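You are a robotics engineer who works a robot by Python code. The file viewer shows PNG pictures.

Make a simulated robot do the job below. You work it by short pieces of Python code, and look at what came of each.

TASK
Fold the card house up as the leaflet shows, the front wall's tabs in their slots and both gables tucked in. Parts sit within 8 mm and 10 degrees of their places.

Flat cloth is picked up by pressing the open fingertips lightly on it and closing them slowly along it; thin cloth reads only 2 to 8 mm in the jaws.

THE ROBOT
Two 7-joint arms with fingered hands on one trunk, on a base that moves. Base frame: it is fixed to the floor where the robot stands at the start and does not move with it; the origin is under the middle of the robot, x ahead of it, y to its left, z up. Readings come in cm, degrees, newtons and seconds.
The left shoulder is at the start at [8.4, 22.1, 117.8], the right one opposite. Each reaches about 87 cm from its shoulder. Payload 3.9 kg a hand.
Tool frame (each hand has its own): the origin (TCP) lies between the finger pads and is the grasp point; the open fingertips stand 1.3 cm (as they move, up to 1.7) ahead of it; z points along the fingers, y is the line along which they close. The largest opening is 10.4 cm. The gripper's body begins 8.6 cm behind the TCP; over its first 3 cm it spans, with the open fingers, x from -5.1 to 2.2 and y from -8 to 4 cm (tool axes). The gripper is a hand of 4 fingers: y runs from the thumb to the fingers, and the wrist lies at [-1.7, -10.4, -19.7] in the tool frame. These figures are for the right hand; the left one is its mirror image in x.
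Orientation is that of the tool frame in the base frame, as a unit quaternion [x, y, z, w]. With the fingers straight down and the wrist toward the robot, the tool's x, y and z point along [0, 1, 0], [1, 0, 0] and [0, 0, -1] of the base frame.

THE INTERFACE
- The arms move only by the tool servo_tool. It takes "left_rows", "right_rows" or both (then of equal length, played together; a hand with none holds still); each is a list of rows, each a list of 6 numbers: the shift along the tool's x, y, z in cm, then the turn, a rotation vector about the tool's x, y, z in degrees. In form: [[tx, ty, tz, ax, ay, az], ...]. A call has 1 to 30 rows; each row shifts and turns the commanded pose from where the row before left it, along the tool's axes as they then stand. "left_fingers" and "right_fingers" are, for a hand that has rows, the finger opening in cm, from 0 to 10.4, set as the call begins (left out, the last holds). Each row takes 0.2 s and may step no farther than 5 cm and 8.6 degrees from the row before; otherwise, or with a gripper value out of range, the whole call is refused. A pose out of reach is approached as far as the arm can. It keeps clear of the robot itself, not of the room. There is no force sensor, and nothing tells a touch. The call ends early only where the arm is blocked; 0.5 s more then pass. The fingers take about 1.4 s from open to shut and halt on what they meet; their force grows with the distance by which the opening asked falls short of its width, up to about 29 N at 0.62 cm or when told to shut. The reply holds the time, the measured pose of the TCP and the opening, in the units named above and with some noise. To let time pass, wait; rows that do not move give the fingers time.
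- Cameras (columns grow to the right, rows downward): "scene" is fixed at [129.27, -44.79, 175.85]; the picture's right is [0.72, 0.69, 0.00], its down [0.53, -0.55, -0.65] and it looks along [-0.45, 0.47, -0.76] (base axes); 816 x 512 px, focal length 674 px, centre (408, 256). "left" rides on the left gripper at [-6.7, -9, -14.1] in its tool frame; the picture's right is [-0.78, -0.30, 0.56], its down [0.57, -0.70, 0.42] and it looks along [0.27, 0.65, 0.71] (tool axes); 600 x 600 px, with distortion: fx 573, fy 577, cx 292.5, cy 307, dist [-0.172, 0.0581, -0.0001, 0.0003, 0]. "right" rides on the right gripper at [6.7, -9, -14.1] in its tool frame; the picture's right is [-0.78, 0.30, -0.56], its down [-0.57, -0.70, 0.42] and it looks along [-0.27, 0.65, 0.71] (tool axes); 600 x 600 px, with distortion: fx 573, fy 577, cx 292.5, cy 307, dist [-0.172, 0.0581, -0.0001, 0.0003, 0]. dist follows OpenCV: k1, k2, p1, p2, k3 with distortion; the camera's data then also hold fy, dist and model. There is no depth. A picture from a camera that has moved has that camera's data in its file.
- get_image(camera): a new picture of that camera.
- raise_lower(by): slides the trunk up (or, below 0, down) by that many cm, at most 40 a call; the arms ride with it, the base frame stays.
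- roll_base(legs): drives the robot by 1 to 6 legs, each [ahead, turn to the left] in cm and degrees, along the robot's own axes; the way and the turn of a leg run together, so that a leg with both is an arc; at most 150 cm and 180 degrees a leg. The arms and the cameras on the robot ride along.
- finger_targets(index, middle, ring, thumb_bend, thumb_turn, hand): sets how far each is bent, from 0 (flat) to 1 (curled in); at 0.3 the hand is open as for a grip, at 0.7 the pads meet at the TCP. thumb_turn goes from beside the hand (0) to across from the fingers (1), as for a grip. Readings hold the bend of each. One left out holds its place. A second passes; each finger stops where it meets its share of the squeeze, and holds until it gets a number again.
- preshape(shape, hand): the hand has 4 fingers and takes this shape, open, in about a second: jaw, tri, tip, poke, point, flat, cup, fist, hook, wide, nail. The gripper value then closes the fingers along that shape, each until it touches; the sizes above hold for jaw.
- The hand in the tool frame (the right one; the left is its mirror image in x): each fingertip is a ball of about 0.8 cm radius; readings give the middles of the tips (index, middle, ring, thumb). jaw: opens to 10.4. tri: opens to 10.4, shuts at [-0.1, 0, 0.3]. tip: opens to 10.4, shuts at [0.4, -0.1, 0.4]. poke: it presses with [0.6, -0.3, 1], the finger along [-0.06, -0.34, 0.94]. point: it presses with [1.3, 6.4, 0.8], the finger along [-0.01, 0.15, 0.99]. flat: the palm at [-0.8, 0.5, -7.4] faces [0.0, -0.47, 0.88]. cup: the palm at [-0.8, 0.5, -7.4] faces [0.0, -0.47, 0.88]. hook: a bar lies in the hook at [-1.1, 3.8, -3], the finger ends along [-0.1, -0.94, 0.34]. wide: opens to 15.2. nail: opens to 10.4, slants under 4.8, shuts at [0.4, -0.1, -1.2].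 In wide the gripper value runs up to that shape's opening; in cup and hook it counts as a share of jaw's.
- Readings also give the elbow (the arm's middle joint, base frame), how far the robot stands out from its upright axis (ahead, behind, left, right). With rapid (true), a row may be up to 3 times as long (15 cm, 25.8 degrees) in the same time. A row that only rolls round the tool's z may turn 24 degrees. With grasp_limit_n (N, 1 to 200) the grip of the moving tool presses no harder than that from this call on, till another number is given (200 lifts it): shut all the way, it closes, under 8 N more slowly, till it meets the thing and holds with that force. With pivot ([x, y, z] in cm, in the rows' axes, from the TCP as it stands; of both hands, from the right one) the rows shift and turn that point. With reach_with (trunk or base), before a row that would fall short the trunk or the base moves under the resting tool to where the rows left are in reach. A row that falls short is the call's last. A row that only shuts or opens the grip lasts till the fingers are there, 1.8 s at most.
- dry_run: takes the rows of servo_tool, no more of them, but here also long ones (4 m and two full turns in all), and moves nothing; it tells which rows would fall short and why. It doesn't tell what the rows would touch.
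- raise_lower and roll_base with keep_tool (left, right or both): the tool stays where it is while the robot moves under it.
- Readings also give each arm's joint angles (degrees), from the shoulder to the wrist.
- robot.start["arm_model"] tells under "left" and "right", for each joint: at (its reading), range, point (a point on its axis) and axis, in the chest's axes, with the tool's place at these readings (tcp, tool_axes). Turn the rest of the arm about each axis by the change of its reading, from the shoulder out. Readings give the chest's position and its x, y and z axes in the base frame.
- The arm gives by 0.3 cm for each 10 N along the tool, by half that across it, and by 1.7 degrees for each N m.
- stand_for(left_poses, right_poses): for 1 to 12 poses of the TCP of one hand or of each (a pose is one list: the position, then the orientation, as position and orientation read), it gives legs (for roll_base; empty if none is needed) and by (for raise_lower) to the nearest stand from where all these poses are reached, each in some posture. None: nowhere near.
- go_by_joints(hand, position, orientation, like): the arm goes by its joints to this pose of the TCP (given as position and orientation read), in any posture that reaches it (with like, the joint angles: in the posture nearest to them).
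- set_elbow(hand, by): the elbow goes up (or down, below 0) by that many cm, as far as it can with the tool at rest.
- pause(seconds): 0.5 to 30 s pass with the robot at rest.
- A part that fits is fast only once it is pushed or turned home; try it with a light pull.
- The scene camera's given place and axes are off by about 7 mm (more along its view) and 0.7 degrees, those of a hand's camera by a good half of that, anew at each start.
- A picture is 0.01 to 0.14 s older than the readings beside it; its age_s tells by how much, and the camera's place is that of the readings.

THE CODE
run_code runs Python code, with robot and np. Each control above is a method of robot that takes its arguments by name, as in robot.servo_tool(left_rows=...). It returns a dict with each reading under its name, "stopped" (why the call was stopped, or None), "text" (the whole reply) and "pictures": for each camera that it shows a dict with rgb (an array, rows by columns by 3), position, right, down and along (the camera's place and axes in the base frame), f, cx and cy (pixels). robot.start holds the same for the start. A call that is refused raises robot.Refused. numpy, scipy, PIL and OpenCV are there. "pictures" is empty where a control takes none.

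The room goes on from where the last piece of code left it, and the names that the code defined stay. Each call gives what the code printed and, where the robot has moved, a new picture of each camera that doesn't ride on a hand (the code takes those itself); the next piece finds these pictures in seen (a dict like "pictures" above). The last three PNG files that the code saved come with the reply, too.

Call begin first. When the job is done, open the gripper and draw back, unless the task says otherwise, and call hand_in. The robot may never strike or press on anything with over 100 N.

Request:
begin()

```text
The code runs in /workdir/runs/start0.
t: 0.0
left_position: [51.07, 16.8, 111.12]
left_orientation: [0.707, 0.707, 0.001, -0.001]
left_grip_width: 10.36
left_shape: jaw
left_bend: [0.3, 0.3, 0.3, 0.3, 0.98]
left_fingertips: [[-1.18, 5.85, 0.32], [1.17, 6.04, 0.41], [3.52, 6.05, 0.03], [0.0, -5.98, 0.06]]
left_joint angles: [43.3, 46.2, -16.9, 133.8, 47.9, -115.1, 55.3]
left_elbow: [28.14, 39.88, 105.6]
right_position: [56.19, -23.0, 117.25]
right_orientation: [0.707, 0.707, 0.001, 0.0]
right_grip_width: 10.37
right_shape: jaw
right_bend: [0.3, 0.3, 0.3, 0.3, 0.98]
right_fingertips: [[1.21, 5.93, 0.35], [-1.08, 5.95, 0.44], [-3.5, 5.97, 0.01], [-0.09, -6.02, 0.0]]
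right_joint angles: [54.8, 66.5, -19.7, 120.1, 66.9, -100.9, 50.7]
right_elbow: [26.16, -45.14, 115.73]
trunk travel left (down, up): [-62.5, 31.5]
robot x, y, heading: [-0.34, -0.13, 0.1]
stands out: [63.9, 23.5, 47.5, 52.9]
chest position: [0.04, -0.05, 117.28]
chest axes: [[1.0, 0.0, -0.0002], [0.0, 1.0, 0.0], [0.0002, 0.0, 1.0]]
at 0 s; pictures: scene
```

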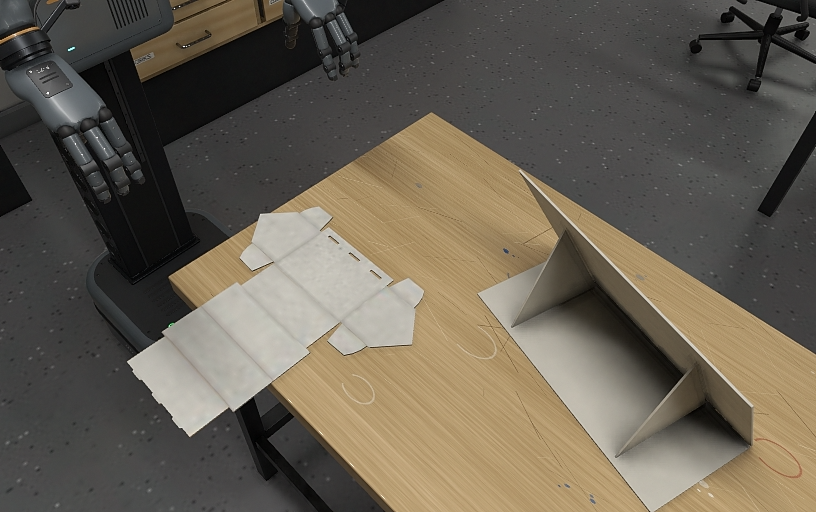

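```python
from PIL import Image
import cv2, json
print(robot.start.keys())
print(robot.start['arm_model'])
for c in ['left','right']:
    r=robot.get_image(camera=c)
    p=r['pictures'][c]
    print({k:v for k,v in p.items() if k!='rgb'})
    Image.fromarray(p['rgb']).save(f'{c}.png')
p=robot.start['pictures']['scene']
print({k:v for k,v in p.items() if k!='rgb'})
Image.fromarray(p['rgb']).crop((110,180,450,460)).resize((1360,1120),Image.LANCZOS).save('sc.png')
```

```text
dict_keys(['stopped', 'text', 't', 'left_position', 'left_orientation', 'left_grip_width', 'left_shape', 'left_bend', 'left_fingertips', 'left_joint angles', 'left_elbow', 'right_position', 'right_orientation', 'right_grip_width', 'right_shape', 'right_bend', 'right_fingertips', 'right_joint angles', 'right_elbow', 'trunk travel left (down, up)', 'robot x, y, heading', 'stands out', 'chest position', 'chest axes', 'pictures', 'arm_model'])
{'left': {'at': [43.32, 46.18, -16.91, 133.84, 47.87, -115.13, 55.3], 'range': [[-66.0, 170.0], [-23.0, 147.0], [-147.0, 147.0], [2.0, 144.0], [-164.0, 164.0], [-115.0, 115.0], [-172.0, 172.0]], 'point': [[6.98, 15.36, 0.01], [8.39, 22.14, 0.54], [13.59, 27.79, -3.49], [28.1, 39.76, -11.54], [32.73, 32.2, -4.52], [40.39, 18.45, 13.58], [43.7, 18.45, 9.18]], 'axis': [[0.0001, -0.9553, -0.2955], [0.7274, -0.2027, 0.6556], [-0.6002, -0.6511, 0.4646], [0.1067, -0.6408, -0.7603], [-0.1561, 0.7444, -0.6493], [-0.6566, -0.5692, -0.4948], [-0.6017, -0.0001, 0.7987]], 'slides': [False, False, False, False, False, False, False], 'tcp': [50.83, 16.77, -6.08], 'tool_axes': [[-0.0001, 1.0, 0.0], [1.0, 0.0001, -0.0001], [-0.0001, 0.0, -1.0]]}, 'right': {'at': [54.8, 66.54, -19.66, 120.1, 66.93, -100.92, 50.68], 'range': [[-66.0, 170.0], [-23.0, 147.0], [-147.0, 147.0], [2.0, 144.0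], [-164.0, 164.0], [-115.0, 115.0], [-172.0, 172.0]], 'point': [[6.98, -15.35, 0.01], [8.66, -22.05, 0.84], [13.27, -29.3, -0.33], [26.29, -45.04, -1.47], [32.96, -38.33, 4.71], [45.64, -24.63, 19.76], [48.95, -24.63, 15.37]], 'axis': [[-0.0001, -0.9553, 0.2955], [-0.5763, -0.2415, -0.7807], [0.5323, -0.8358, -0.1344], [-0.39, -0.383, 0.8374], [0.3832, 0.7594, 0.5258], [0.6175, -0.6339, 0.4656], [0.6019, -0.0002, -0.7986]], 'slides': [False, False, False, False, False, False, False], 'tcp': [56.09, -22.95, 0.11], 'tool_axes': [[0.0003, 1.0, 0.0], [1.0, -0.0003, 0.0001], [0.0001, 0.0, -1.0]]}}
{'position': array([ 41.8 ,  10.09, 125.15]), 'right': array([-0.2986, -0.7754, -0.5564]), 'down': array([-0.7018,  0.5735, -0.4226]), 'along': array([ 0.6468,  0.2643, -0.7155]), 'f': 573.0, 'cx': 292.5, 'cy': 307.0, 'fy': 577.0, 'dist': array([-1.72e-01,  5.81e-02, -1.00e-04,  3.00e-04,  0.00e+00]), 'model': 'radial', 'age_s': 0.046}
{'position': array([ 47.17, -16.24, 131.4 ]), 'right': array([ 0.2953, -0.7758,  0.5577]), 'down': array([-0.7018, -0.5723, -0.4243]), 'along': array([ 0.6482, -0.2661, -0.7134]), 'f': 573.0, 'cx': 292.5, 'cy': 307.0, 'fy': 577.0, 'dist': array([-1.72e-01,  5.81e-02, -1.00e-04,  3.00e-04,  0.00e+00]), 'model': 'radial', 'age_s': 0.051}
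{'position': array([129.27, -44.79, 175.85]), 'right': array([0.7217, 0.6922, 0.    ]), 'down': array([ 0.5266, -0.549 , -0.6491]), 'along': array([-0.4493,  0.4685, -0.7607]), 'f': 674.2, 'cx': 408.0, 'cy': 256.0, 'age_s': 0.025}
at 0 s; pictures: left.png, right.png, sc.png
```

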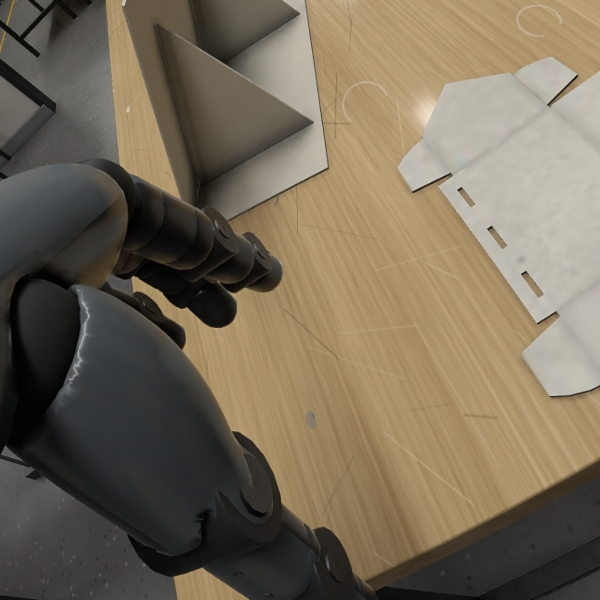

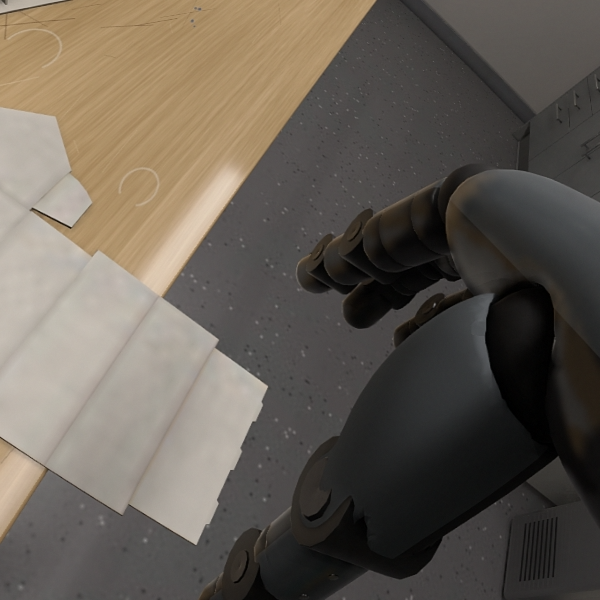

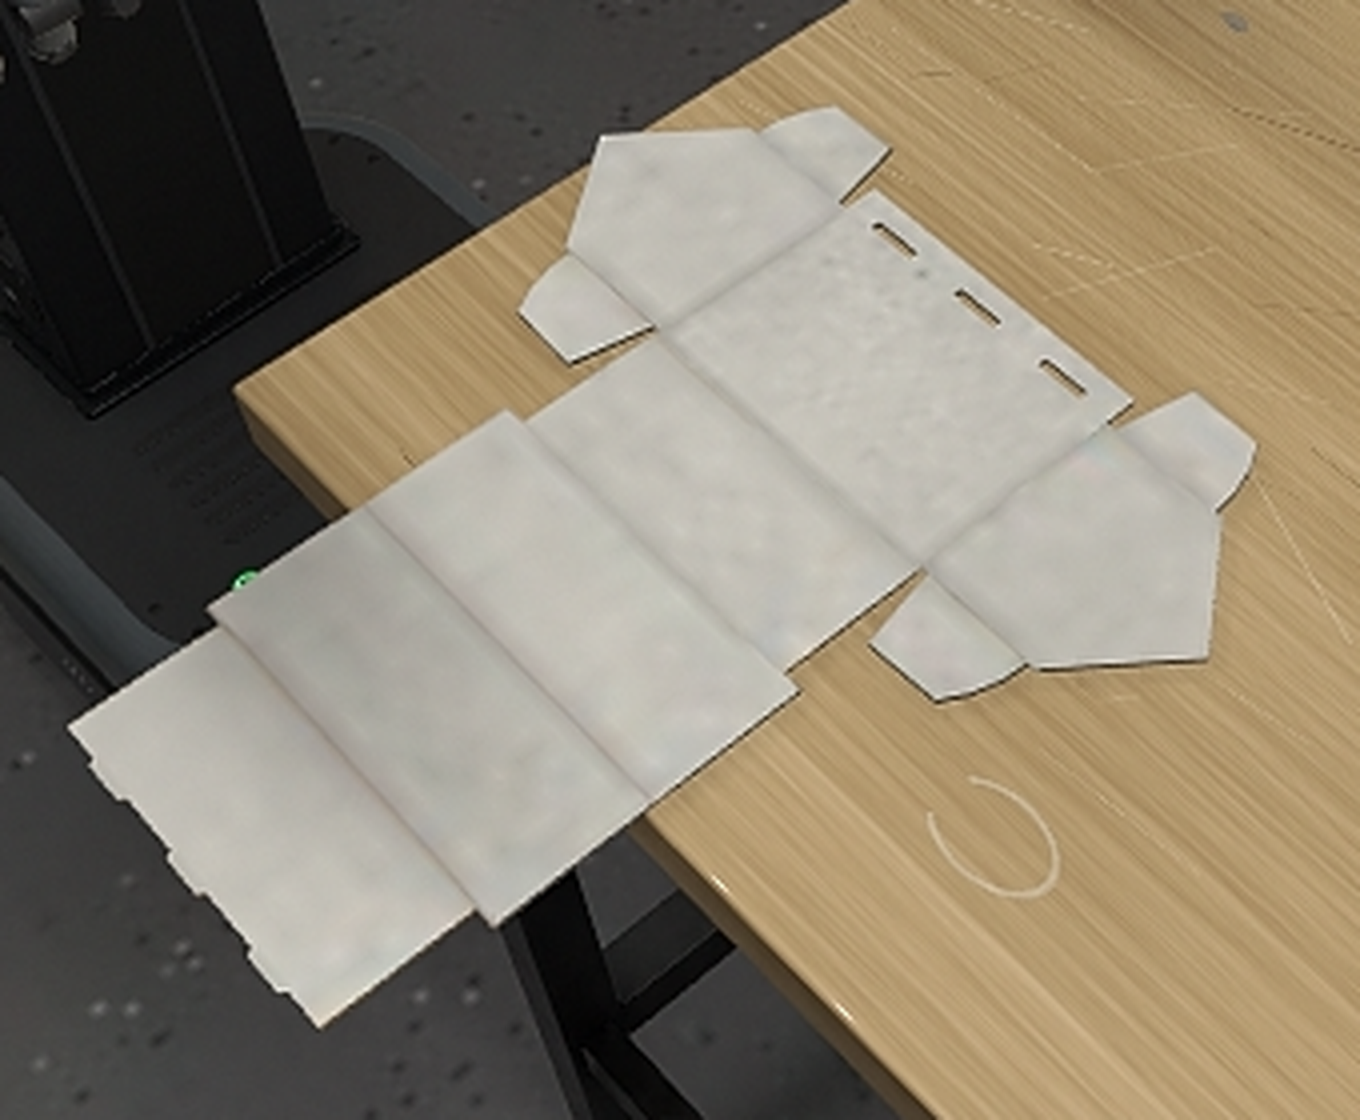

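```python
from scipy.spatial.transform import Rotation as Rot
np.set_printoptions(precision=2,suppress=True,linewidth=160)
def KD(p):
    K=np.array([[p['f'],0,p['cx']],[0,p.get('fy',p['f']),p['cy']],[0,0,1.]])
    return K,np.array(p.get('dist',np.zeros(5)),float)
def camR(p): return np.array([p['right'],p['down'],p['along']],float).T
def ray(p,uv):
    K,D=KD(p)
    n=cv2.undistortPointsIter(np.array([[uv]],float),K,D,None,None,(3,50,1e-9))[0,0]
    d=camR(p)@np.array([n[0],n[1],1.]); return np.array(p['position'],float),d/np.linalg.norm(d)
def onz(p,uv,z):
    o,d=ray(p,uv); return o+d*(z-o[2])/d[2]
def proj(p,X):
    X=np.atleast_2d(np.array(X,float)); K,D=KD(p)
    Xc=(X-np.array(p['position']))@camR(p)
    return cv2.projectPoints(Xc,np.zeros(3),np.zeros(3),K,D)[0][:,0]
def tri(*obs):
    A=np.zeros((3,3));b=np.zeros(3);rs=[]
    for p,uv in obs:
        o,d=ray(p,uv);M=np.eye(3)-np.outer(d,d);A+=M;b+=M@o;rs.append((o,M))
    X=np.linalg.solve(A,b)
    return X,np.array([np.linalg.norm(M@(X-o)) for o,M in rs])
def pic(c): return robot.get_image(camera=c)['pictures'][c]
S0=robot.start['pictures']['scene'];L0=pic('left');R0=pic('right')
sc=lambda x,y:(110+x/4-.5,180+y/4-.5)
print(tri((S0,sc(875,190)),(L0,(538,323))))
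print(tri((S0,sc(1133,402)),(L0,(438,185))))
print(tri((S0,sc(1208,658)),(L0,(446,84)),(R0,(55,116))))
print(tri((S0,sc(800,690)),(R0,(98,250))))
print(tri((S0,sc(320,1027)),(R0,(268,386))))
print(tri((S0,sc(68,727)),(R0,(198,545))))
print(tri((S0,(478,293)),(L0,(328,167))))
print(tri((S0,(432,113)),(L0,(180,600))))
for uv in [(170,277),(432,113),(816,352),(388,512),(478,293),(651,511),(752,447)]: print(uv,onz(S0,uv,75))
```

```text
(array([61.18,  6.63, 85.89]), array([1.08, 1.08]))
(array([78.11,  6.12, 85.73]), array([1.05, 1.05]))
(array([89.49, -1.09, 85.75]), array([1.06, 0.94, 0.57]))
(array([ 79.03, -13.75,  86.41]), array([0.7, 0.7]))
(array([ 77.57, -34.71,  86.2 ]), array([0.8, 0.8]))
(array([ 60.42, -34.29,  86.4 ]), array([0.89, 0.89]))
(array([90.16, 13.97, 85.55]), array([0.79, 0.79]))
(array([55.53, 39.78, 90.49]), array([0.75, 0.75]))
(170, 277) [ 40.46 -18.05  75.  ]
(432, 113) [42.62 53.88 75.  ]
(816, 352) [136.65  50.87  75.  ]
(388, 512) [102.16 -20.81  75.  ]
(478, 293) [85.52 19.83 75.  ]
(651, 511) [130.27   6.36  75.  ]
(752, 447) [136.54  26.33  75.  ]
at 0 s; pictures: none, as the robot has not moved
```

```python
for uv in [(170,277),(432,113),(816,352),(388,512),(478,293),(651,511),(752,447)]: print(uv,onz(S0,uv,85.5))
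print(tri((S0,(512,328)),(L0,(313,122))))
print(tri((S0,(567,230)),(L0,(157,25))))
print(tri((S0,(520,171)),(L0,(123,3))))
ST={'r':robot.start}
def upd(r):
    if 'left_position' in r: ST['r']=r
    return r
def pose(h):
    r=ST['r'];return np.array(r[h+'_position'],float),Rot.from_quat(r[h+'_orientation']).as_matrix()
def rows_between(p0,R0_,p1,R1,step=3.,ang=6.,n=None):
    rv=Rot.from_matrix(R0_.T@R1).as_rotvec()
    if n is None: n=int(max(1,np.ceil(np.linalg.norm(p1-p0)/step),np.ceil(np.degrees(np.linalg.norm(rv))/ang)))
    rows=[];R=R0_.copy();dR=Rot.from_rotvec(rv/n).as_matrix()
    for i in range(n):
        rows.append(list(map(float,np.r_[R.T@((p1-p0)/n),np.degrees(rv/n)])));R=R@dR
    return rows
CAMP={'left':np.array([-6.7,-9,-14.1]),'right':np.array([6.7,-9,-14.1])}
CAMR={}
for h,P in (('left',L0),('right',R0)):
    p,R=pose(h);CAMR[h]=R.T@camR(P);print(h,CAMR[h],R.T@(P['position']-p))
def look_pose(h,campos,target,roll=0,uv=(292,307)):
    a=np.array(target,float)-campos;a/=np.linalg.norm(a)
    r=np.cross(a,[0,0,1.]);r/=np.linalg.norm(r);d=np.cross(a,r)
    Rc=np.array([r,d,a]).T@Rot.from_euler('z',roll,degrees=True).as_matrix()
    v=np.array([(uv[0]-292.5)/573,(uv[1]-307)/577,1]);v/=np.linalg.norm(v)
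    ax=np.cross(v,[0,0,1.]);s=np.linalg.norm(ax)
    if s>1e-6: Rc=Rc@Rot.from_rotvec(ax/s*np.arcsin(s)).as_matrix()
    R=Rc@np.linalg.inv(CAMR[h]);R=Rot.from_matrix(R).as_matrix()
    return np.array(campos,float)-R@CAMP[h],R
for roll in (-90,-60,-30,0,30,60):
    p,R=look_pose('left',np.array([68,58,125.]),[108,18,98],roll,(400,170))
    print(roll,p,R[:,2],R[:,1])
    p0,R0_=pose('left')
    print(robot.dry_run(left_rows=rows_between(p0,R0_,p,R,n=10))['text'])
```

```text
(170, 277) [ 49.71 -20.84  85.5 ]
(432, 113) [51.64 43.61 85.5 ]
(816, 352) [135.88  40.91  85.5 ]
(388, 512) [104.98 -23.3   85.5 ]
(478, 293) [90.07 13.1  85.5 ]
(651, 511) [130.17   1.03  85.5 ]
(752, 447) [135.79  18.93  85.5 ]
(array([98.64, 12.56, 85.32]), array([0.88, 0.88]))
(array([100.48,  18.51, 105.31]), array([0.52, 0.52]))
(array([ 91.55,  17.87, 111.48]), array([0.56, 0.56]))
left [[-0.78  0.57  0.26]
 [-0.3  -0.7   0.65]
 [ 0.55  0.42  0.72]] [ -6.67  -9.27 -14.05]
right [[-0.78 -0.57 -0.27]
 [ 0.3  -0.7   0.65]
 [-0.56  0.42  0.71]] [  6.78  -9.   -14.15]
-90 [ 72.06  43.44 115.19] [ 0.15 -0.98  0.09] [ 0.72  0.05 -0.7 ]
left hand would fall short: row 10 (row 10: the arm is stretched; short by 1.0 cm and 3.0 degrees; no clear posture reaches the last pose from here; it does with the base 10.0 cm ahead and 0.0 to the left; it does with the tool turned by [0.0, 1.0, 15.0] degrees about the base axes; with reach_with the robot looks for a place from which the rows are in reach)
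left fingertips at the last pose, as now bent (base frame): [[76.9, 43.6, 111.9], [75.5, 43.1, 110.2], [73.8, 43.1, 108.5], [67.6, 43.0, 119.3]]
-60 [ 72.89  46.27 112.23] [-0.05 -0.97 -0.23] [ 0.92  0.05 -0.4 ]
left hand would fall short: row 9, 10 (row 9: the arm is stretched; short by 1.6 cm and 3.0 degrees; no clear posture reaches the last pose from here; it does with the base 20.0 cm ahead and 0.0 to the left; it does with the tool turned by [12.0, -7.0, 27.0] degrees about the base axes; with reach_with the robot looks for a place from which the rows are in reach)
left fingertips at the last pose, as now bent (base frame): [[78.5, 46.0, 110.8], [77.7, 46.4, 108.7], [76.7, 47.3, 106.6], [67.2, 45.9, 114.5]]
-30 [ 75.16  49.48 110.83] [-0.12 -0.82 -0.56] [ 0.99 -0.09 -0.08]
left hand would fall short: row 9, 10 (row 9: the arm is stretched; short by 4.1 cm and 6.0 degrees; no clear posture reaches the last pose from here; it does with the base 20.0 cm ahead and 0.0 to the left; with reach_with the robot looks for a place from which the rows are in reach)
left fingertips at the last pose, as now bent (base frame): [[80.8, 48.0, 111.1], [80.8, 49.2, 109.1], [80.8, 50.9, 107.4], [68.9, 49.9, 111.2]]
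0 [ 78.27  52.23 111.36] [-0.04 -0.56 -0.83] [ 0.93 -0.33  0.18]
left hand would fall short: row 8, 9, 10 (row 8: the arm is stretched; short by 1.6 cm and 1.0 degrees; no clear posture reaches the last pose from here; it does with the base 30.0 cm ahead and 0.0 to the left; with reach_with the robot looks for a place from which the rows are in reach)
left fingertips at the last pose, as now bent (base frame): [[83.1, 49.2, 112.7], [84.0, 50.8, 111.4], [84.9, 52.9, 110.4], [72.5, 54.1, 110.1]]
30 [ 81.38  53.76 113.69] [ 0.17 -0.27 -0.95] [ 0.74 -0.6   0.3 ]
left hand would fall short: row 8, 9, 10 (row 8: the arm is stretched; short by 2.0 cm and 2.0 degrees; no clear posture reaches the last pose from here; it does with the base 30.0 cm ahead and 0.0 to the left; with reach_with the robot looks for a place from which the rows are in reach)
left fingertips at the last pose, as now bent (base frame): [[84.8, 49.2, 115.2], [86.4, 50.8, 114.9], [87.9, 52.8, 115.1], [76.7, 57.3, 111.7]]
60 [ 83.66  53.68 117.2 ] [ 0.45 -0.03 -0.89] [ 0.48 -0.84  0.26]
left hand would fall short: row 8, 9, 10 (row 8: the arm is stretched; short by 1.0 cm and 1.0 degrees; no clear posture reaches the last pose from here; it does with the base 20.0 cm ahead and 0.0 to the left and the trunk moved by 15.0; with reach_with the robot looks for a place from which the rows are in reach)
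left fingertips at the last pose, as now bent (base frame): [[85.5, 48.0, 118.0], [87.3, 49.2, 118.7], [89.0, 50.5, 120.0], [80.7, 58.7, 115.4]]
at 0 s; pictures: scene
```

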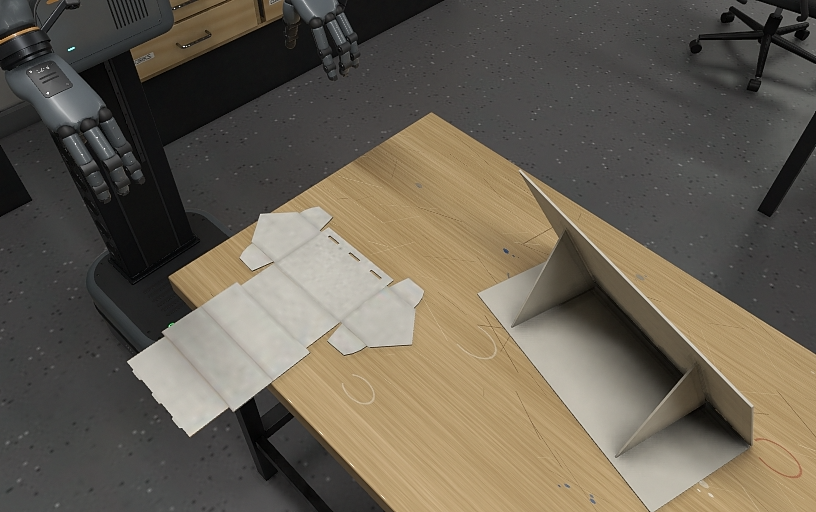

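```python
def move(h,p1,R1=None,step=3.,ang=6.,fing=None,n=None,**kw):
    p0,R0_=pose(h)
    if R1 is None: R1=R0_
    rows=rows_between(p0,R0_,np.array(p1,float),R1,step,ang,n)
    for i in range(0,len(rows),30):
        a={h+'_rows':rows[i:i+30]}
        if fing is not None: a[h+'_fingers']=fing
        r=upd(robot.servo_tool(**a,**kw))
        if r['stopped']: print('STOPPED',r['stopped']);break
    p,R=pose(h)
    print(h,'at',p,'err',p-np.array(p1),'ang %.1f'%np.degrees(Rot.from_matrix(R.T@R1).magnitude()),'w',r[h+'_grip_width'],'t',r['t'])
    return r
def dry(h,p1,R1):
    p0,R0_=pose(h)
    t=robot.dry_run(**{h+'_rows':rows_between(p0,R0_,np.array(p1,float),R1,n=10)})['text'];return t
def save(P,name,crop=None,s=1):
    im=Image.fromarray(P['rgb'])
    if crop: im=im.crop(crop)
    if s!=1: im=im.resize((int(im.width*s),int(im.height*s)),Image.LANCZOS)
    im.save(name)
for cp in ([62,62,125],[60,68,125],[65,55,135]):
  for roll in (-90,-70):
    p,R=look_pose('left',np.array(cp,float),[112,19,98],roll,(380,190))
    print(cp,roll,p,dry('left',p,R)[:200])
```

```text
[62, 62, 125] -90 [ 68.27  47.5  116.33] every row is in reach
left fingertips at the last pose, as now bent (base frame): [[73.3, 48.1, 113.4], [72.0, 47.3, 111.6], [70.5, 47.1, 109.7], [63.5, 46.8, 120.1]]
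[62, 62, 125] -70 [ 68.5   49.05 114.29] left hand would fall short: row 10 (row 10: the arm is stretched; short by 1.4 cm and 3.0 degrees; no clear posture reaches the last pose from here; it does with the base 10.0 cm ahead and 0.0 to the 
[60, 68, 125] -90 [ 65.77  53.07 116.72] left hand would fall short: row 10 (row 10: the arm is stretched; short by 2.0 cm and 5.0 degrees; no clear posture reaches the last pose from here; it does with the base 10.0 cm ahead and 0.0 to the 
[60, 68, 125] -70 [ 66.11  54.57 114.66] left hand would fall short: row 9, 10 (row 9: the arm is stretched; short by 1.1 cm and 2.0 degrees; no clear posture reaches the last pose from here; it does with the base 20.0 cm ahead and 0.0 to th
[65, 55, 135] -90 [ 70.75  41.9  124.05] every row is in reach
left fingertips at the last pose, as now bent (base frame): [[75.3, 43.1, 120.6], [73.9, 42.5, 118.9], [72.1, 42.3, 117.2], [66.6, 40.6, 128.3]]
[65, 55, 135] -70 [ 70.63  43.65 122.18] every row is in reach
left fingertips at the last pose, as now bent (base frame): [[76.0, 44.6, 119.9], [74.8, 44.6, 117.9], [73.4, 45.2, 116.0], [65.6, 42.2, 125.3]]
at 0 s; pictures: scene
```

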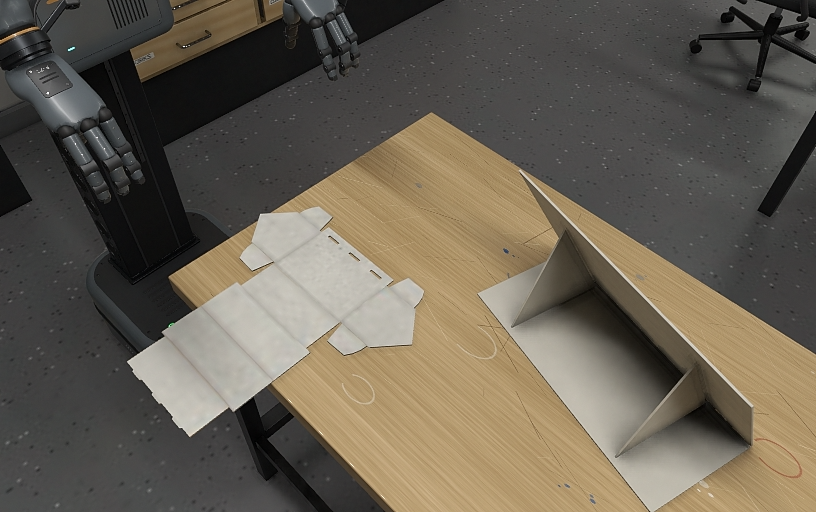

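```python
p,R=look_pose('left',np.array([62,62,125.]),[112,19,98],-90,(380,190))
move('left',p,R)
L1=pic('left');save(L1,'l.png',s=2)
```

```text
left at [ 68.01  47.66 116.13] err [-0.26  0.16 -0.2 ] ang 0.4 w 10.36 t 4.2
at 4 s; pictures: scene, l.png
```

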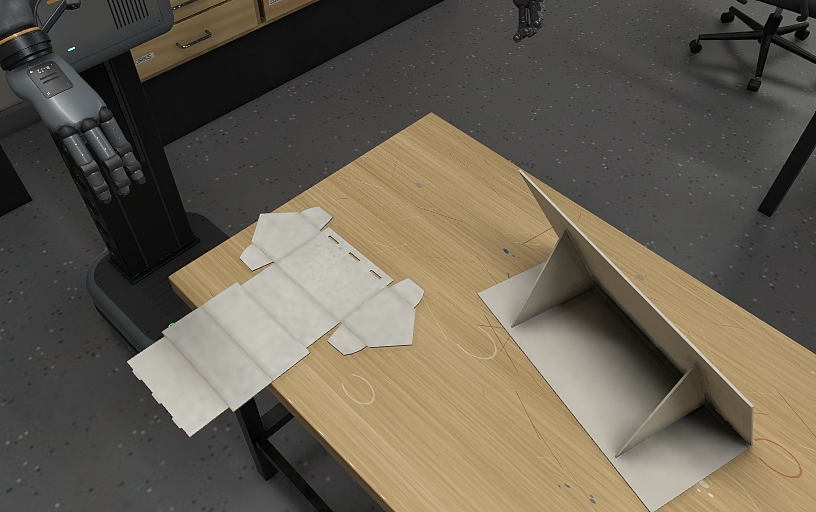

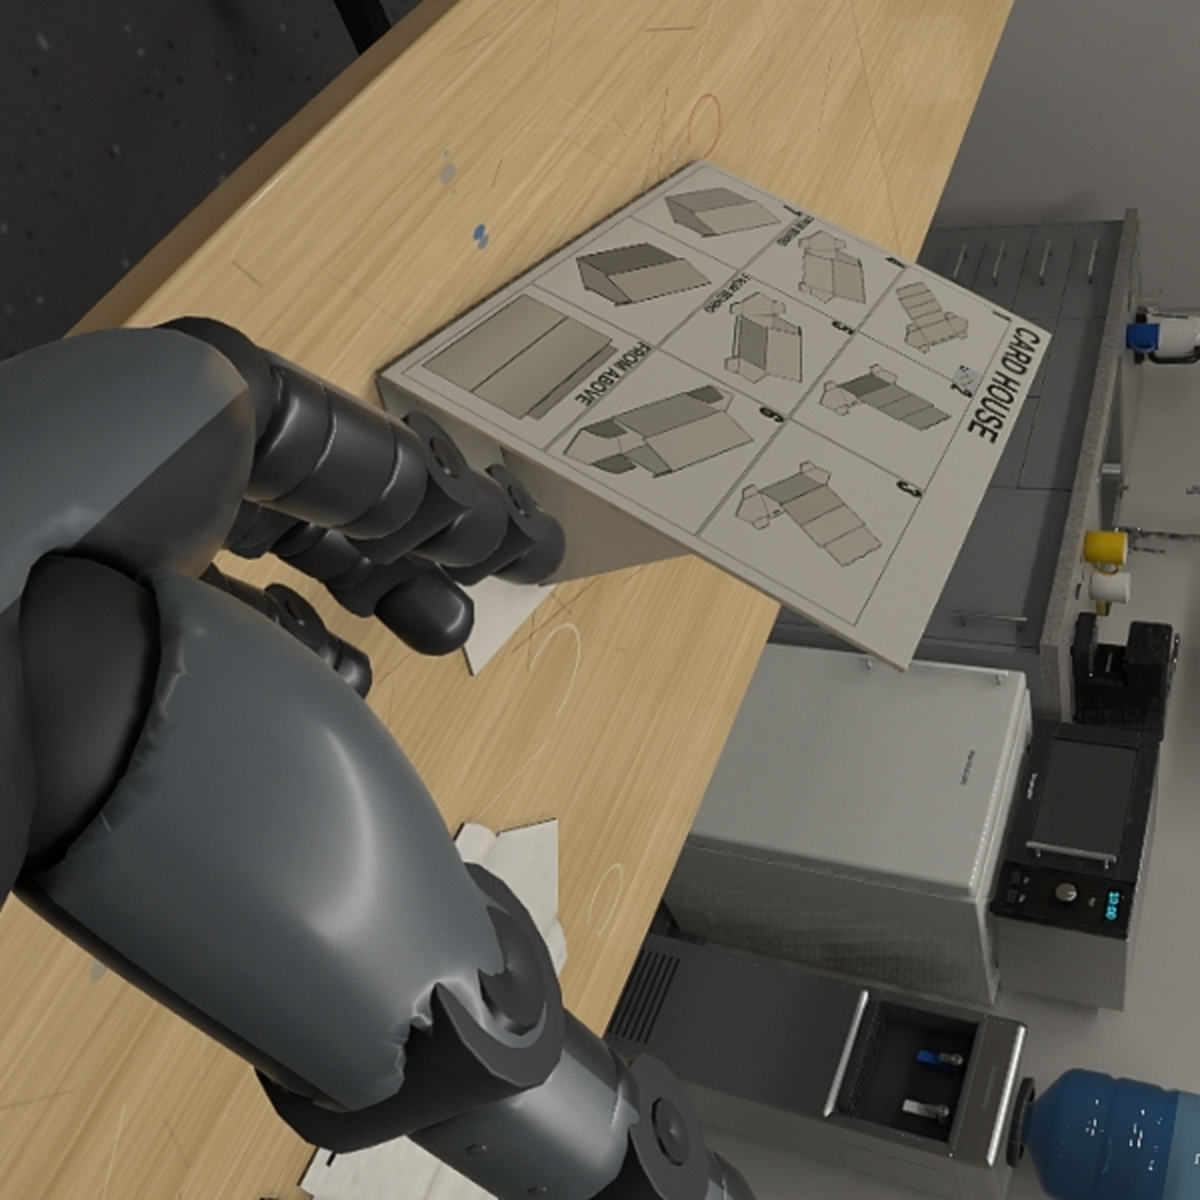

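```python
def rectify(P,corners,W,H):
    K,D=KD(P)
    n=cv2.undistortPoints(np.array([corners],float),K,D)[0]
    Hm=cv2.getPerspectiveTransform(np.float32([[0,0],[W,0],[W,H],[0,H]]),np.float32(n))
    g=np.stack(np.meshgrid(np.arange(W),np.arange(H)),-1).reshape(1,-1,2).astype(np.float32)
    q=cv2.perspectiveTransform(g,Hm)[0]
    uv=cv2.projectPoints(np.c_[q,np.ones(len(q))].astype(float),np.zeros(3),np.zeros(3),K,D)[0].reshape(H,W,2).astype(np.float32)
    return cv2.remap(P['rgb'],uv[...,0],uv[...,1],cv2.INTER_CUBIC)
im=rectify(L1,[(526,167),(452,335),(189,187),(351,80)],1600,1130)
Image.fromarray(im).save('leaf.png')
```

```text
Traceback (most recent call last):
  File "code6", line 10, in <module>
    im=rectify(L1,[(526,167),(452,335),(189,187),(351,80)],1600,1130)
  File "code6", line 5, in rectify
    Hm=cv2.getPerspectiveTransform(np.float32([[0,0],[W,0],[W,H],[0,H]]),np.float32(n))
cv2.error: OpenCV(4.12.0) /io/opencv/modules/imgproc/src/imgwarp.cpp:3565: error: (-215:Assertion failed) src.checkVector(2, CV_32F) == 4 && dst.checkVector(2, CV_32F) == 4 in function 'getPerspectiveTransform'
at 4 s; pictures: none, as the robot has not moved
```

```python
def rectify(P,corners,W,H):
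    K,D=KD(P)
    n=cv2.undistortPoints(np.array([corners],float),K,D).reshape(-1,2)
    Hm=cv2.getPerspectiveTransform(np.float32([[0,0],[W,0],[W,H],[0,H]]),np.float32(n))
    g=np.stack(np.meshgrid(np.arange(W),np.arange(H)),-1).reshape(1,-1,2).astype(np.float32)
    q=cv2.perspectiveTransform(g,Hm)[0]
    r2=(q**2).sum(1,keepdims=True);qq=q*(1+D[0]*r2+D[1]*r2**2)
    uv=(qq*[K[0,0],K[1,1]]+K[:2,2]).reshape(H,W,2).astype(np.float32)
    return cv2.remap(P['rgb'],uv[...,0],uv[...,1],cv2.INTER_CUBIC)
im=rectify(L1,[(526,167),(452,335),(189,187),(351,80)],1600,1130)
Image.fromarray(im).save('leaf.png')
```

```text
at 4 s; pictures: leaf.png
```

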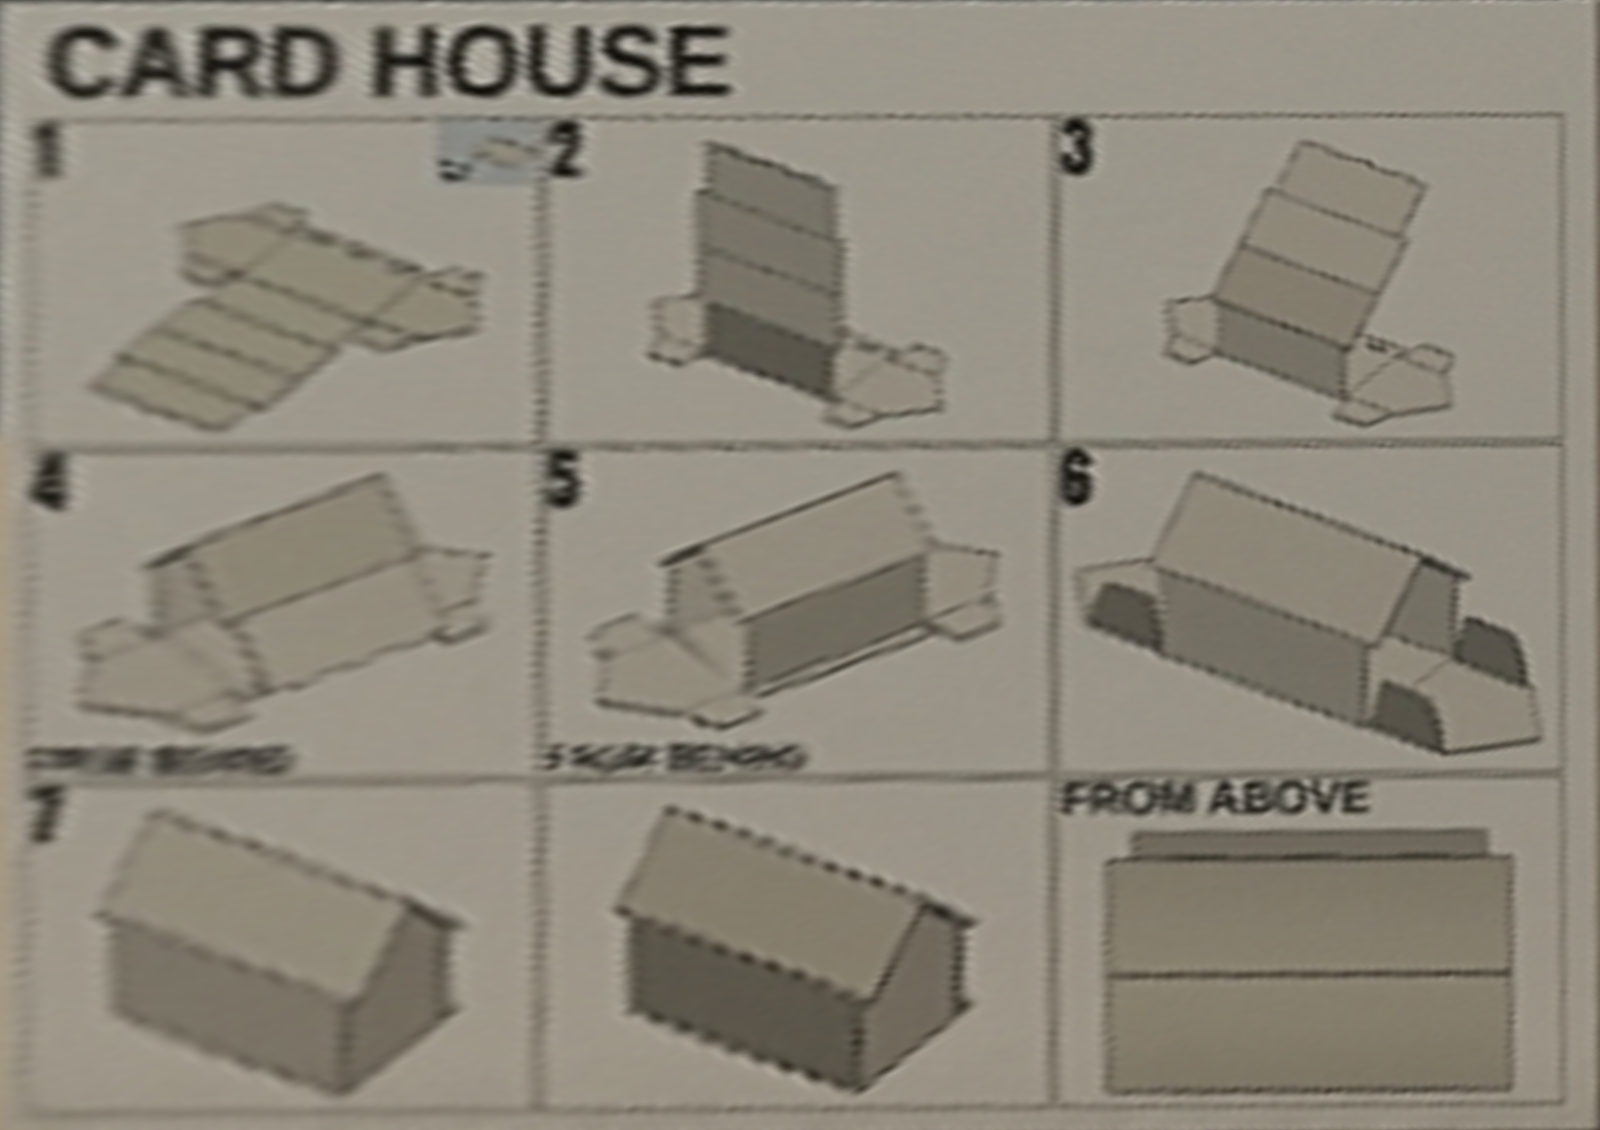

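```python
for z in (10,20,30):
    print(z,[onz(S0,uv,z) for uv in [(88,275),(195,212),(228,236),(135,349)]])
print('leg foot',onz(S0,(267,478),0))
V={'left':[],'right':[]}
def snap(h):
    r=upd(robot.get_image(camera=h)); P=r['pictures'][h]
    return P
r=robot.get_image(camera='left');print(r.keys())
Rdown=np.array([[0,1,0],[1,0,0],[0,0,-1.]]).T
move('left',[55,14,112],Rdown)
La=pic('left');save(La,'l.png',s=2)
move('right',[56,-16,112],Rdown)
Ra=pic('right');save(Ra,'r.png',s=2)
```

```text
10 [array([-36.16, -18.29,  10.  ]), array([-35.04,  21.16,  10.  ]), array([-17.83,  22.31,  10.  ]), array([ -1.21, -22.85,  10.  ])]
20 [array([-26.18, -19.88,  20.  ]), array([-25.13,  17.18,  20.  ]), array([-8.96, 18.27, 20.  ]), array([  6.66, -24.17,  20.  ])]
30 [array([-16.21, -21.48,  30.  ]), array([-15.23,  13.21,  30.  ]), array([-0.09, 14.22, 30.  ]), array([ 14.53, -25.49,  30.  ])]
leg foot [ 52.24 -18.99   0.  ]
dict_keys(['stopped', 'text', 'taken', 'pictures'])
left at [ 55.34  13.84 111.94] err [ 0.34 -0.16 -0.06] ang 0.6 w 10.36 t 8.5
right at [ 55.86 -16.07 111.86] err [-0.14 -0.07 -0.14] ang 0.1 w 10.37 t 9.6
at 10 s; pictures: scene, l.png, r.png
```

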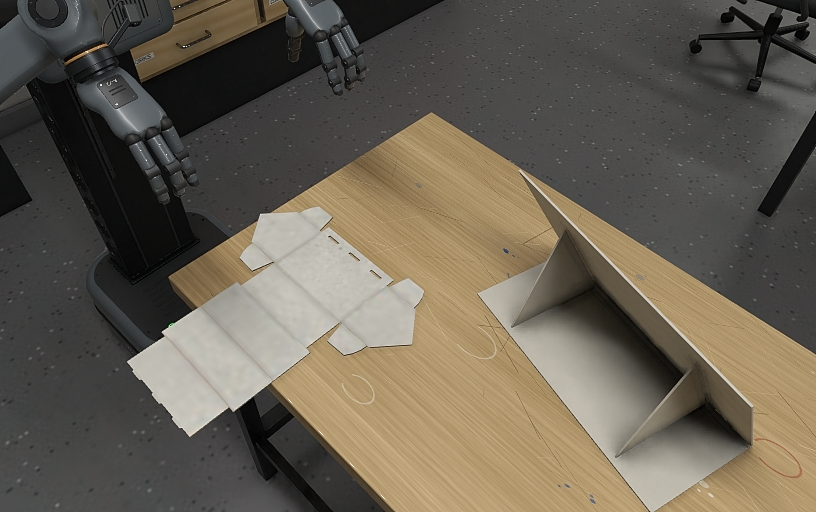

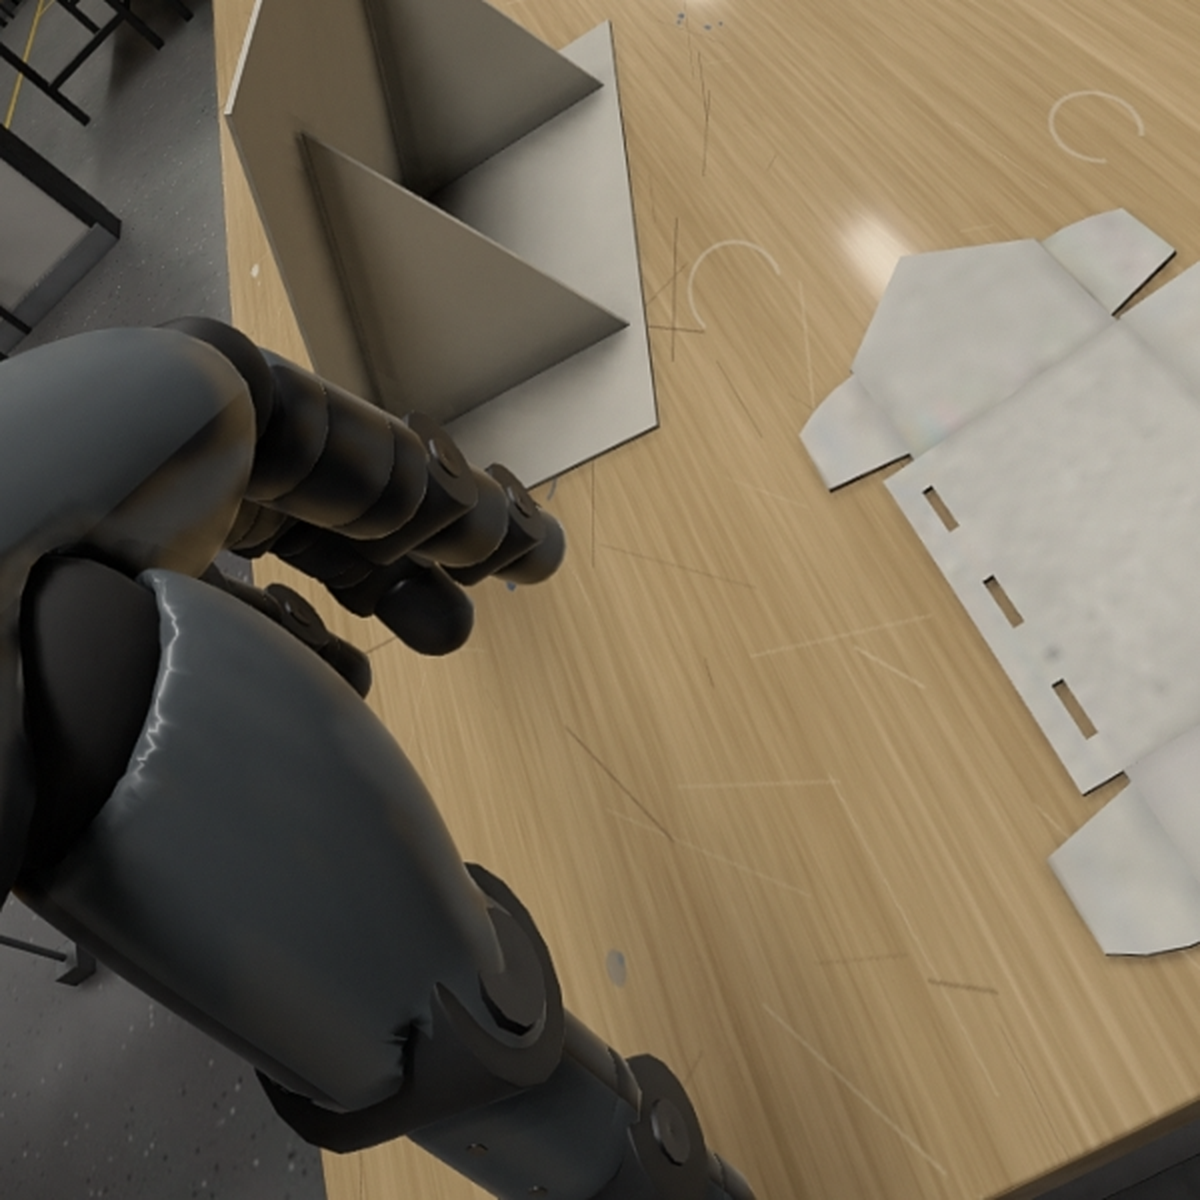

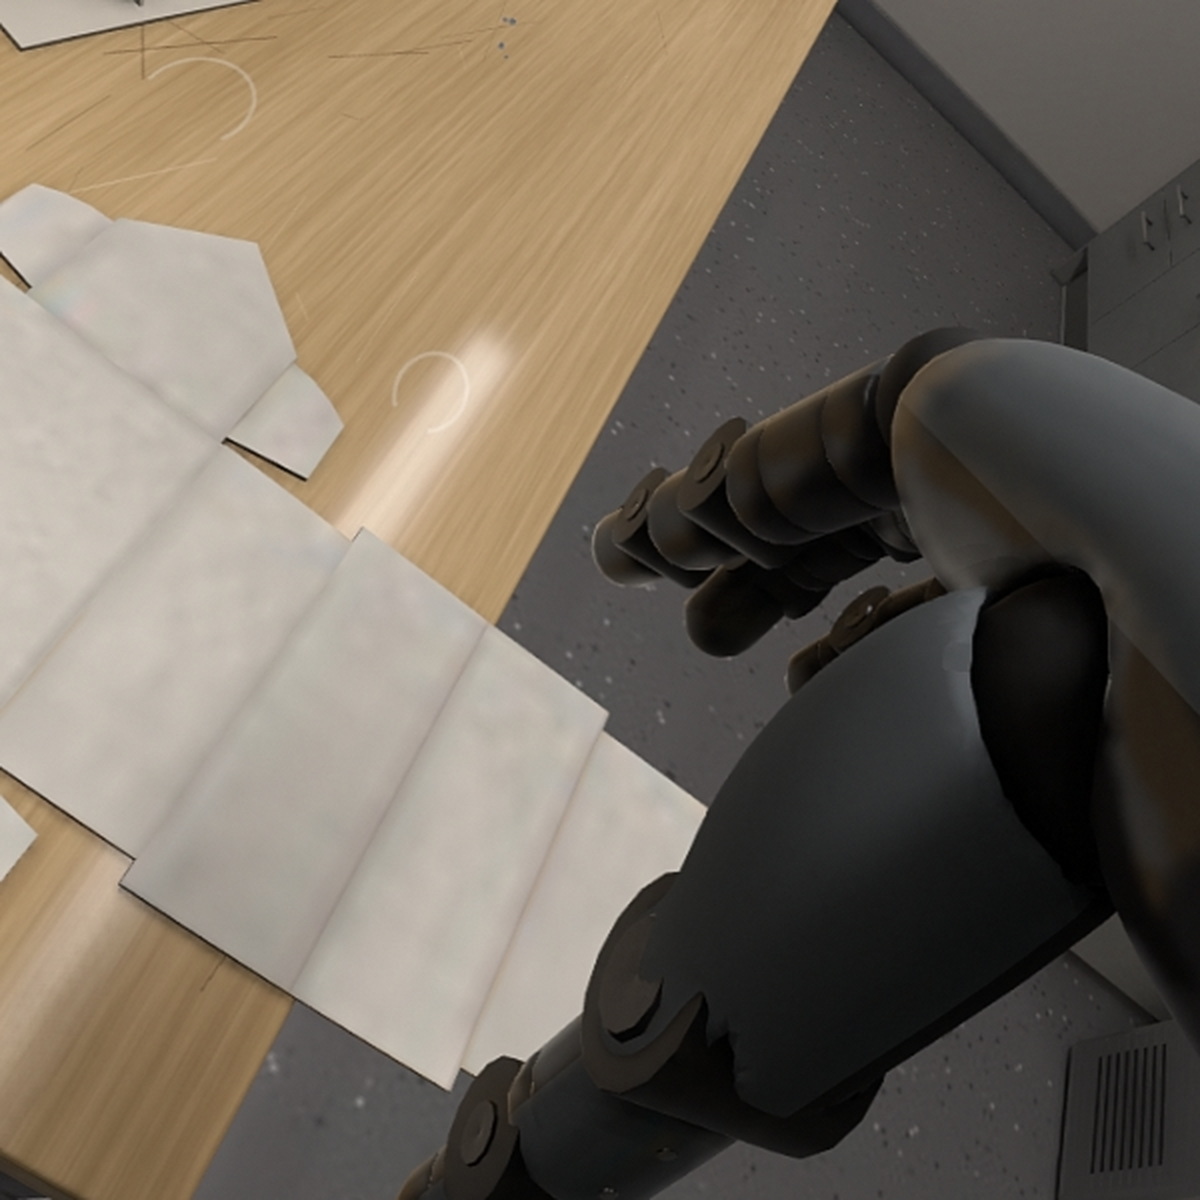

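```python
import time, os
print(os.cpu_count())
A=[];Q=[];J=[];B=[]
for i in range(12):
    r=upd(robot.pause(seconds=0.5));A.append(r['left_position']+r['right_position']);Q.append(Rot.from_matrix(Rdown.T@Rot.from_quat(r['left_orientation']).as_matrix()).as_rotvec(degrees=True));J.append(r['left_joint angles']);B.append(r['robot x, y, heading']+r['chest position'])
for X in (A,Q,J,B): print(np.mean(X,0),np.std(X,0))
print(r['text'])
C=[pic('left')['position'] for i in range(6)];print(np.mean(C,0),np.std(C,0))
```

```text
2
[ 55.34  13.86 111.94  55.83 -16.01 111.86] [0.   0.   0.   0.01 0.02 0.  ]
[-0.32 -0.16 -0.32] [0. 0. 0.]
[  56.9   56.   -31.4  125.4   56.  -102.8   62.8] [0. 0. 0. 0. 0. 0. 0.]
[ -0.34  -0.13   0.1    0.    -0.03 117.16] [0. 0. 0. 0. 0. 0.]
t: 15.7
left_position: [55.34, 13.86, 111.94]
left_orientation: [0.705, 0.709, 0.001, 0.003]
left_grip_width: 10.36
left_shape: jaw
left_bend: [0.3, 0.3, 0.3, 0.3, 0.98]
left_fingertips: [[-1.18, 5.85, 0.32], [1.17, 6.04, 0.41], [3.52, 6.05, 0.03], [0.0, -5.98, 0.06]]
left_joint angles: [56.9, 56.0, -31.4, 125.4, 56.0, -102.8, 62.8]
left_elbow: [29.99, 41.26, 112.82]
right_position: [55.83, -16.0, 111.86]
right_orientation: [0.707, 0.707, 0.001, 0.0]
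right_grip_width: 10.37
right_shape: jaw
right_bend: [0.3, 0.3, 0.3, 0.3, 0.98]
right_fingertips: [[1.21, 5.93, 0.35], [-1.08, 5.95, 0.44], [-3.54, 6.0, -0.02], [-0.09, -6.02, 0.0]]
right_joint angles: [55.4, 59.5, -30.1, 124.7, 58.1, -100.1, 60.2]
right_elbow: [28.86, -42.71, 113.15]
trunk travel left (down, up): [-62.5, 31.5]
robot x, y, heading: [-0.34, -0.13, 0.1]
stands out: [63.6, 23.5, 49.0, 50.3]
chest position: [0.0, -0.03, 117.16]
chest axes: [[1.0, 0.0, -0.0002], [0.0, 1.0, 0.0], [0.0002, 0.0, 1.0]]
[ 46.09   7.07 126.  ] [0. 0. 0.]
at 16 s; pictures: scene
```

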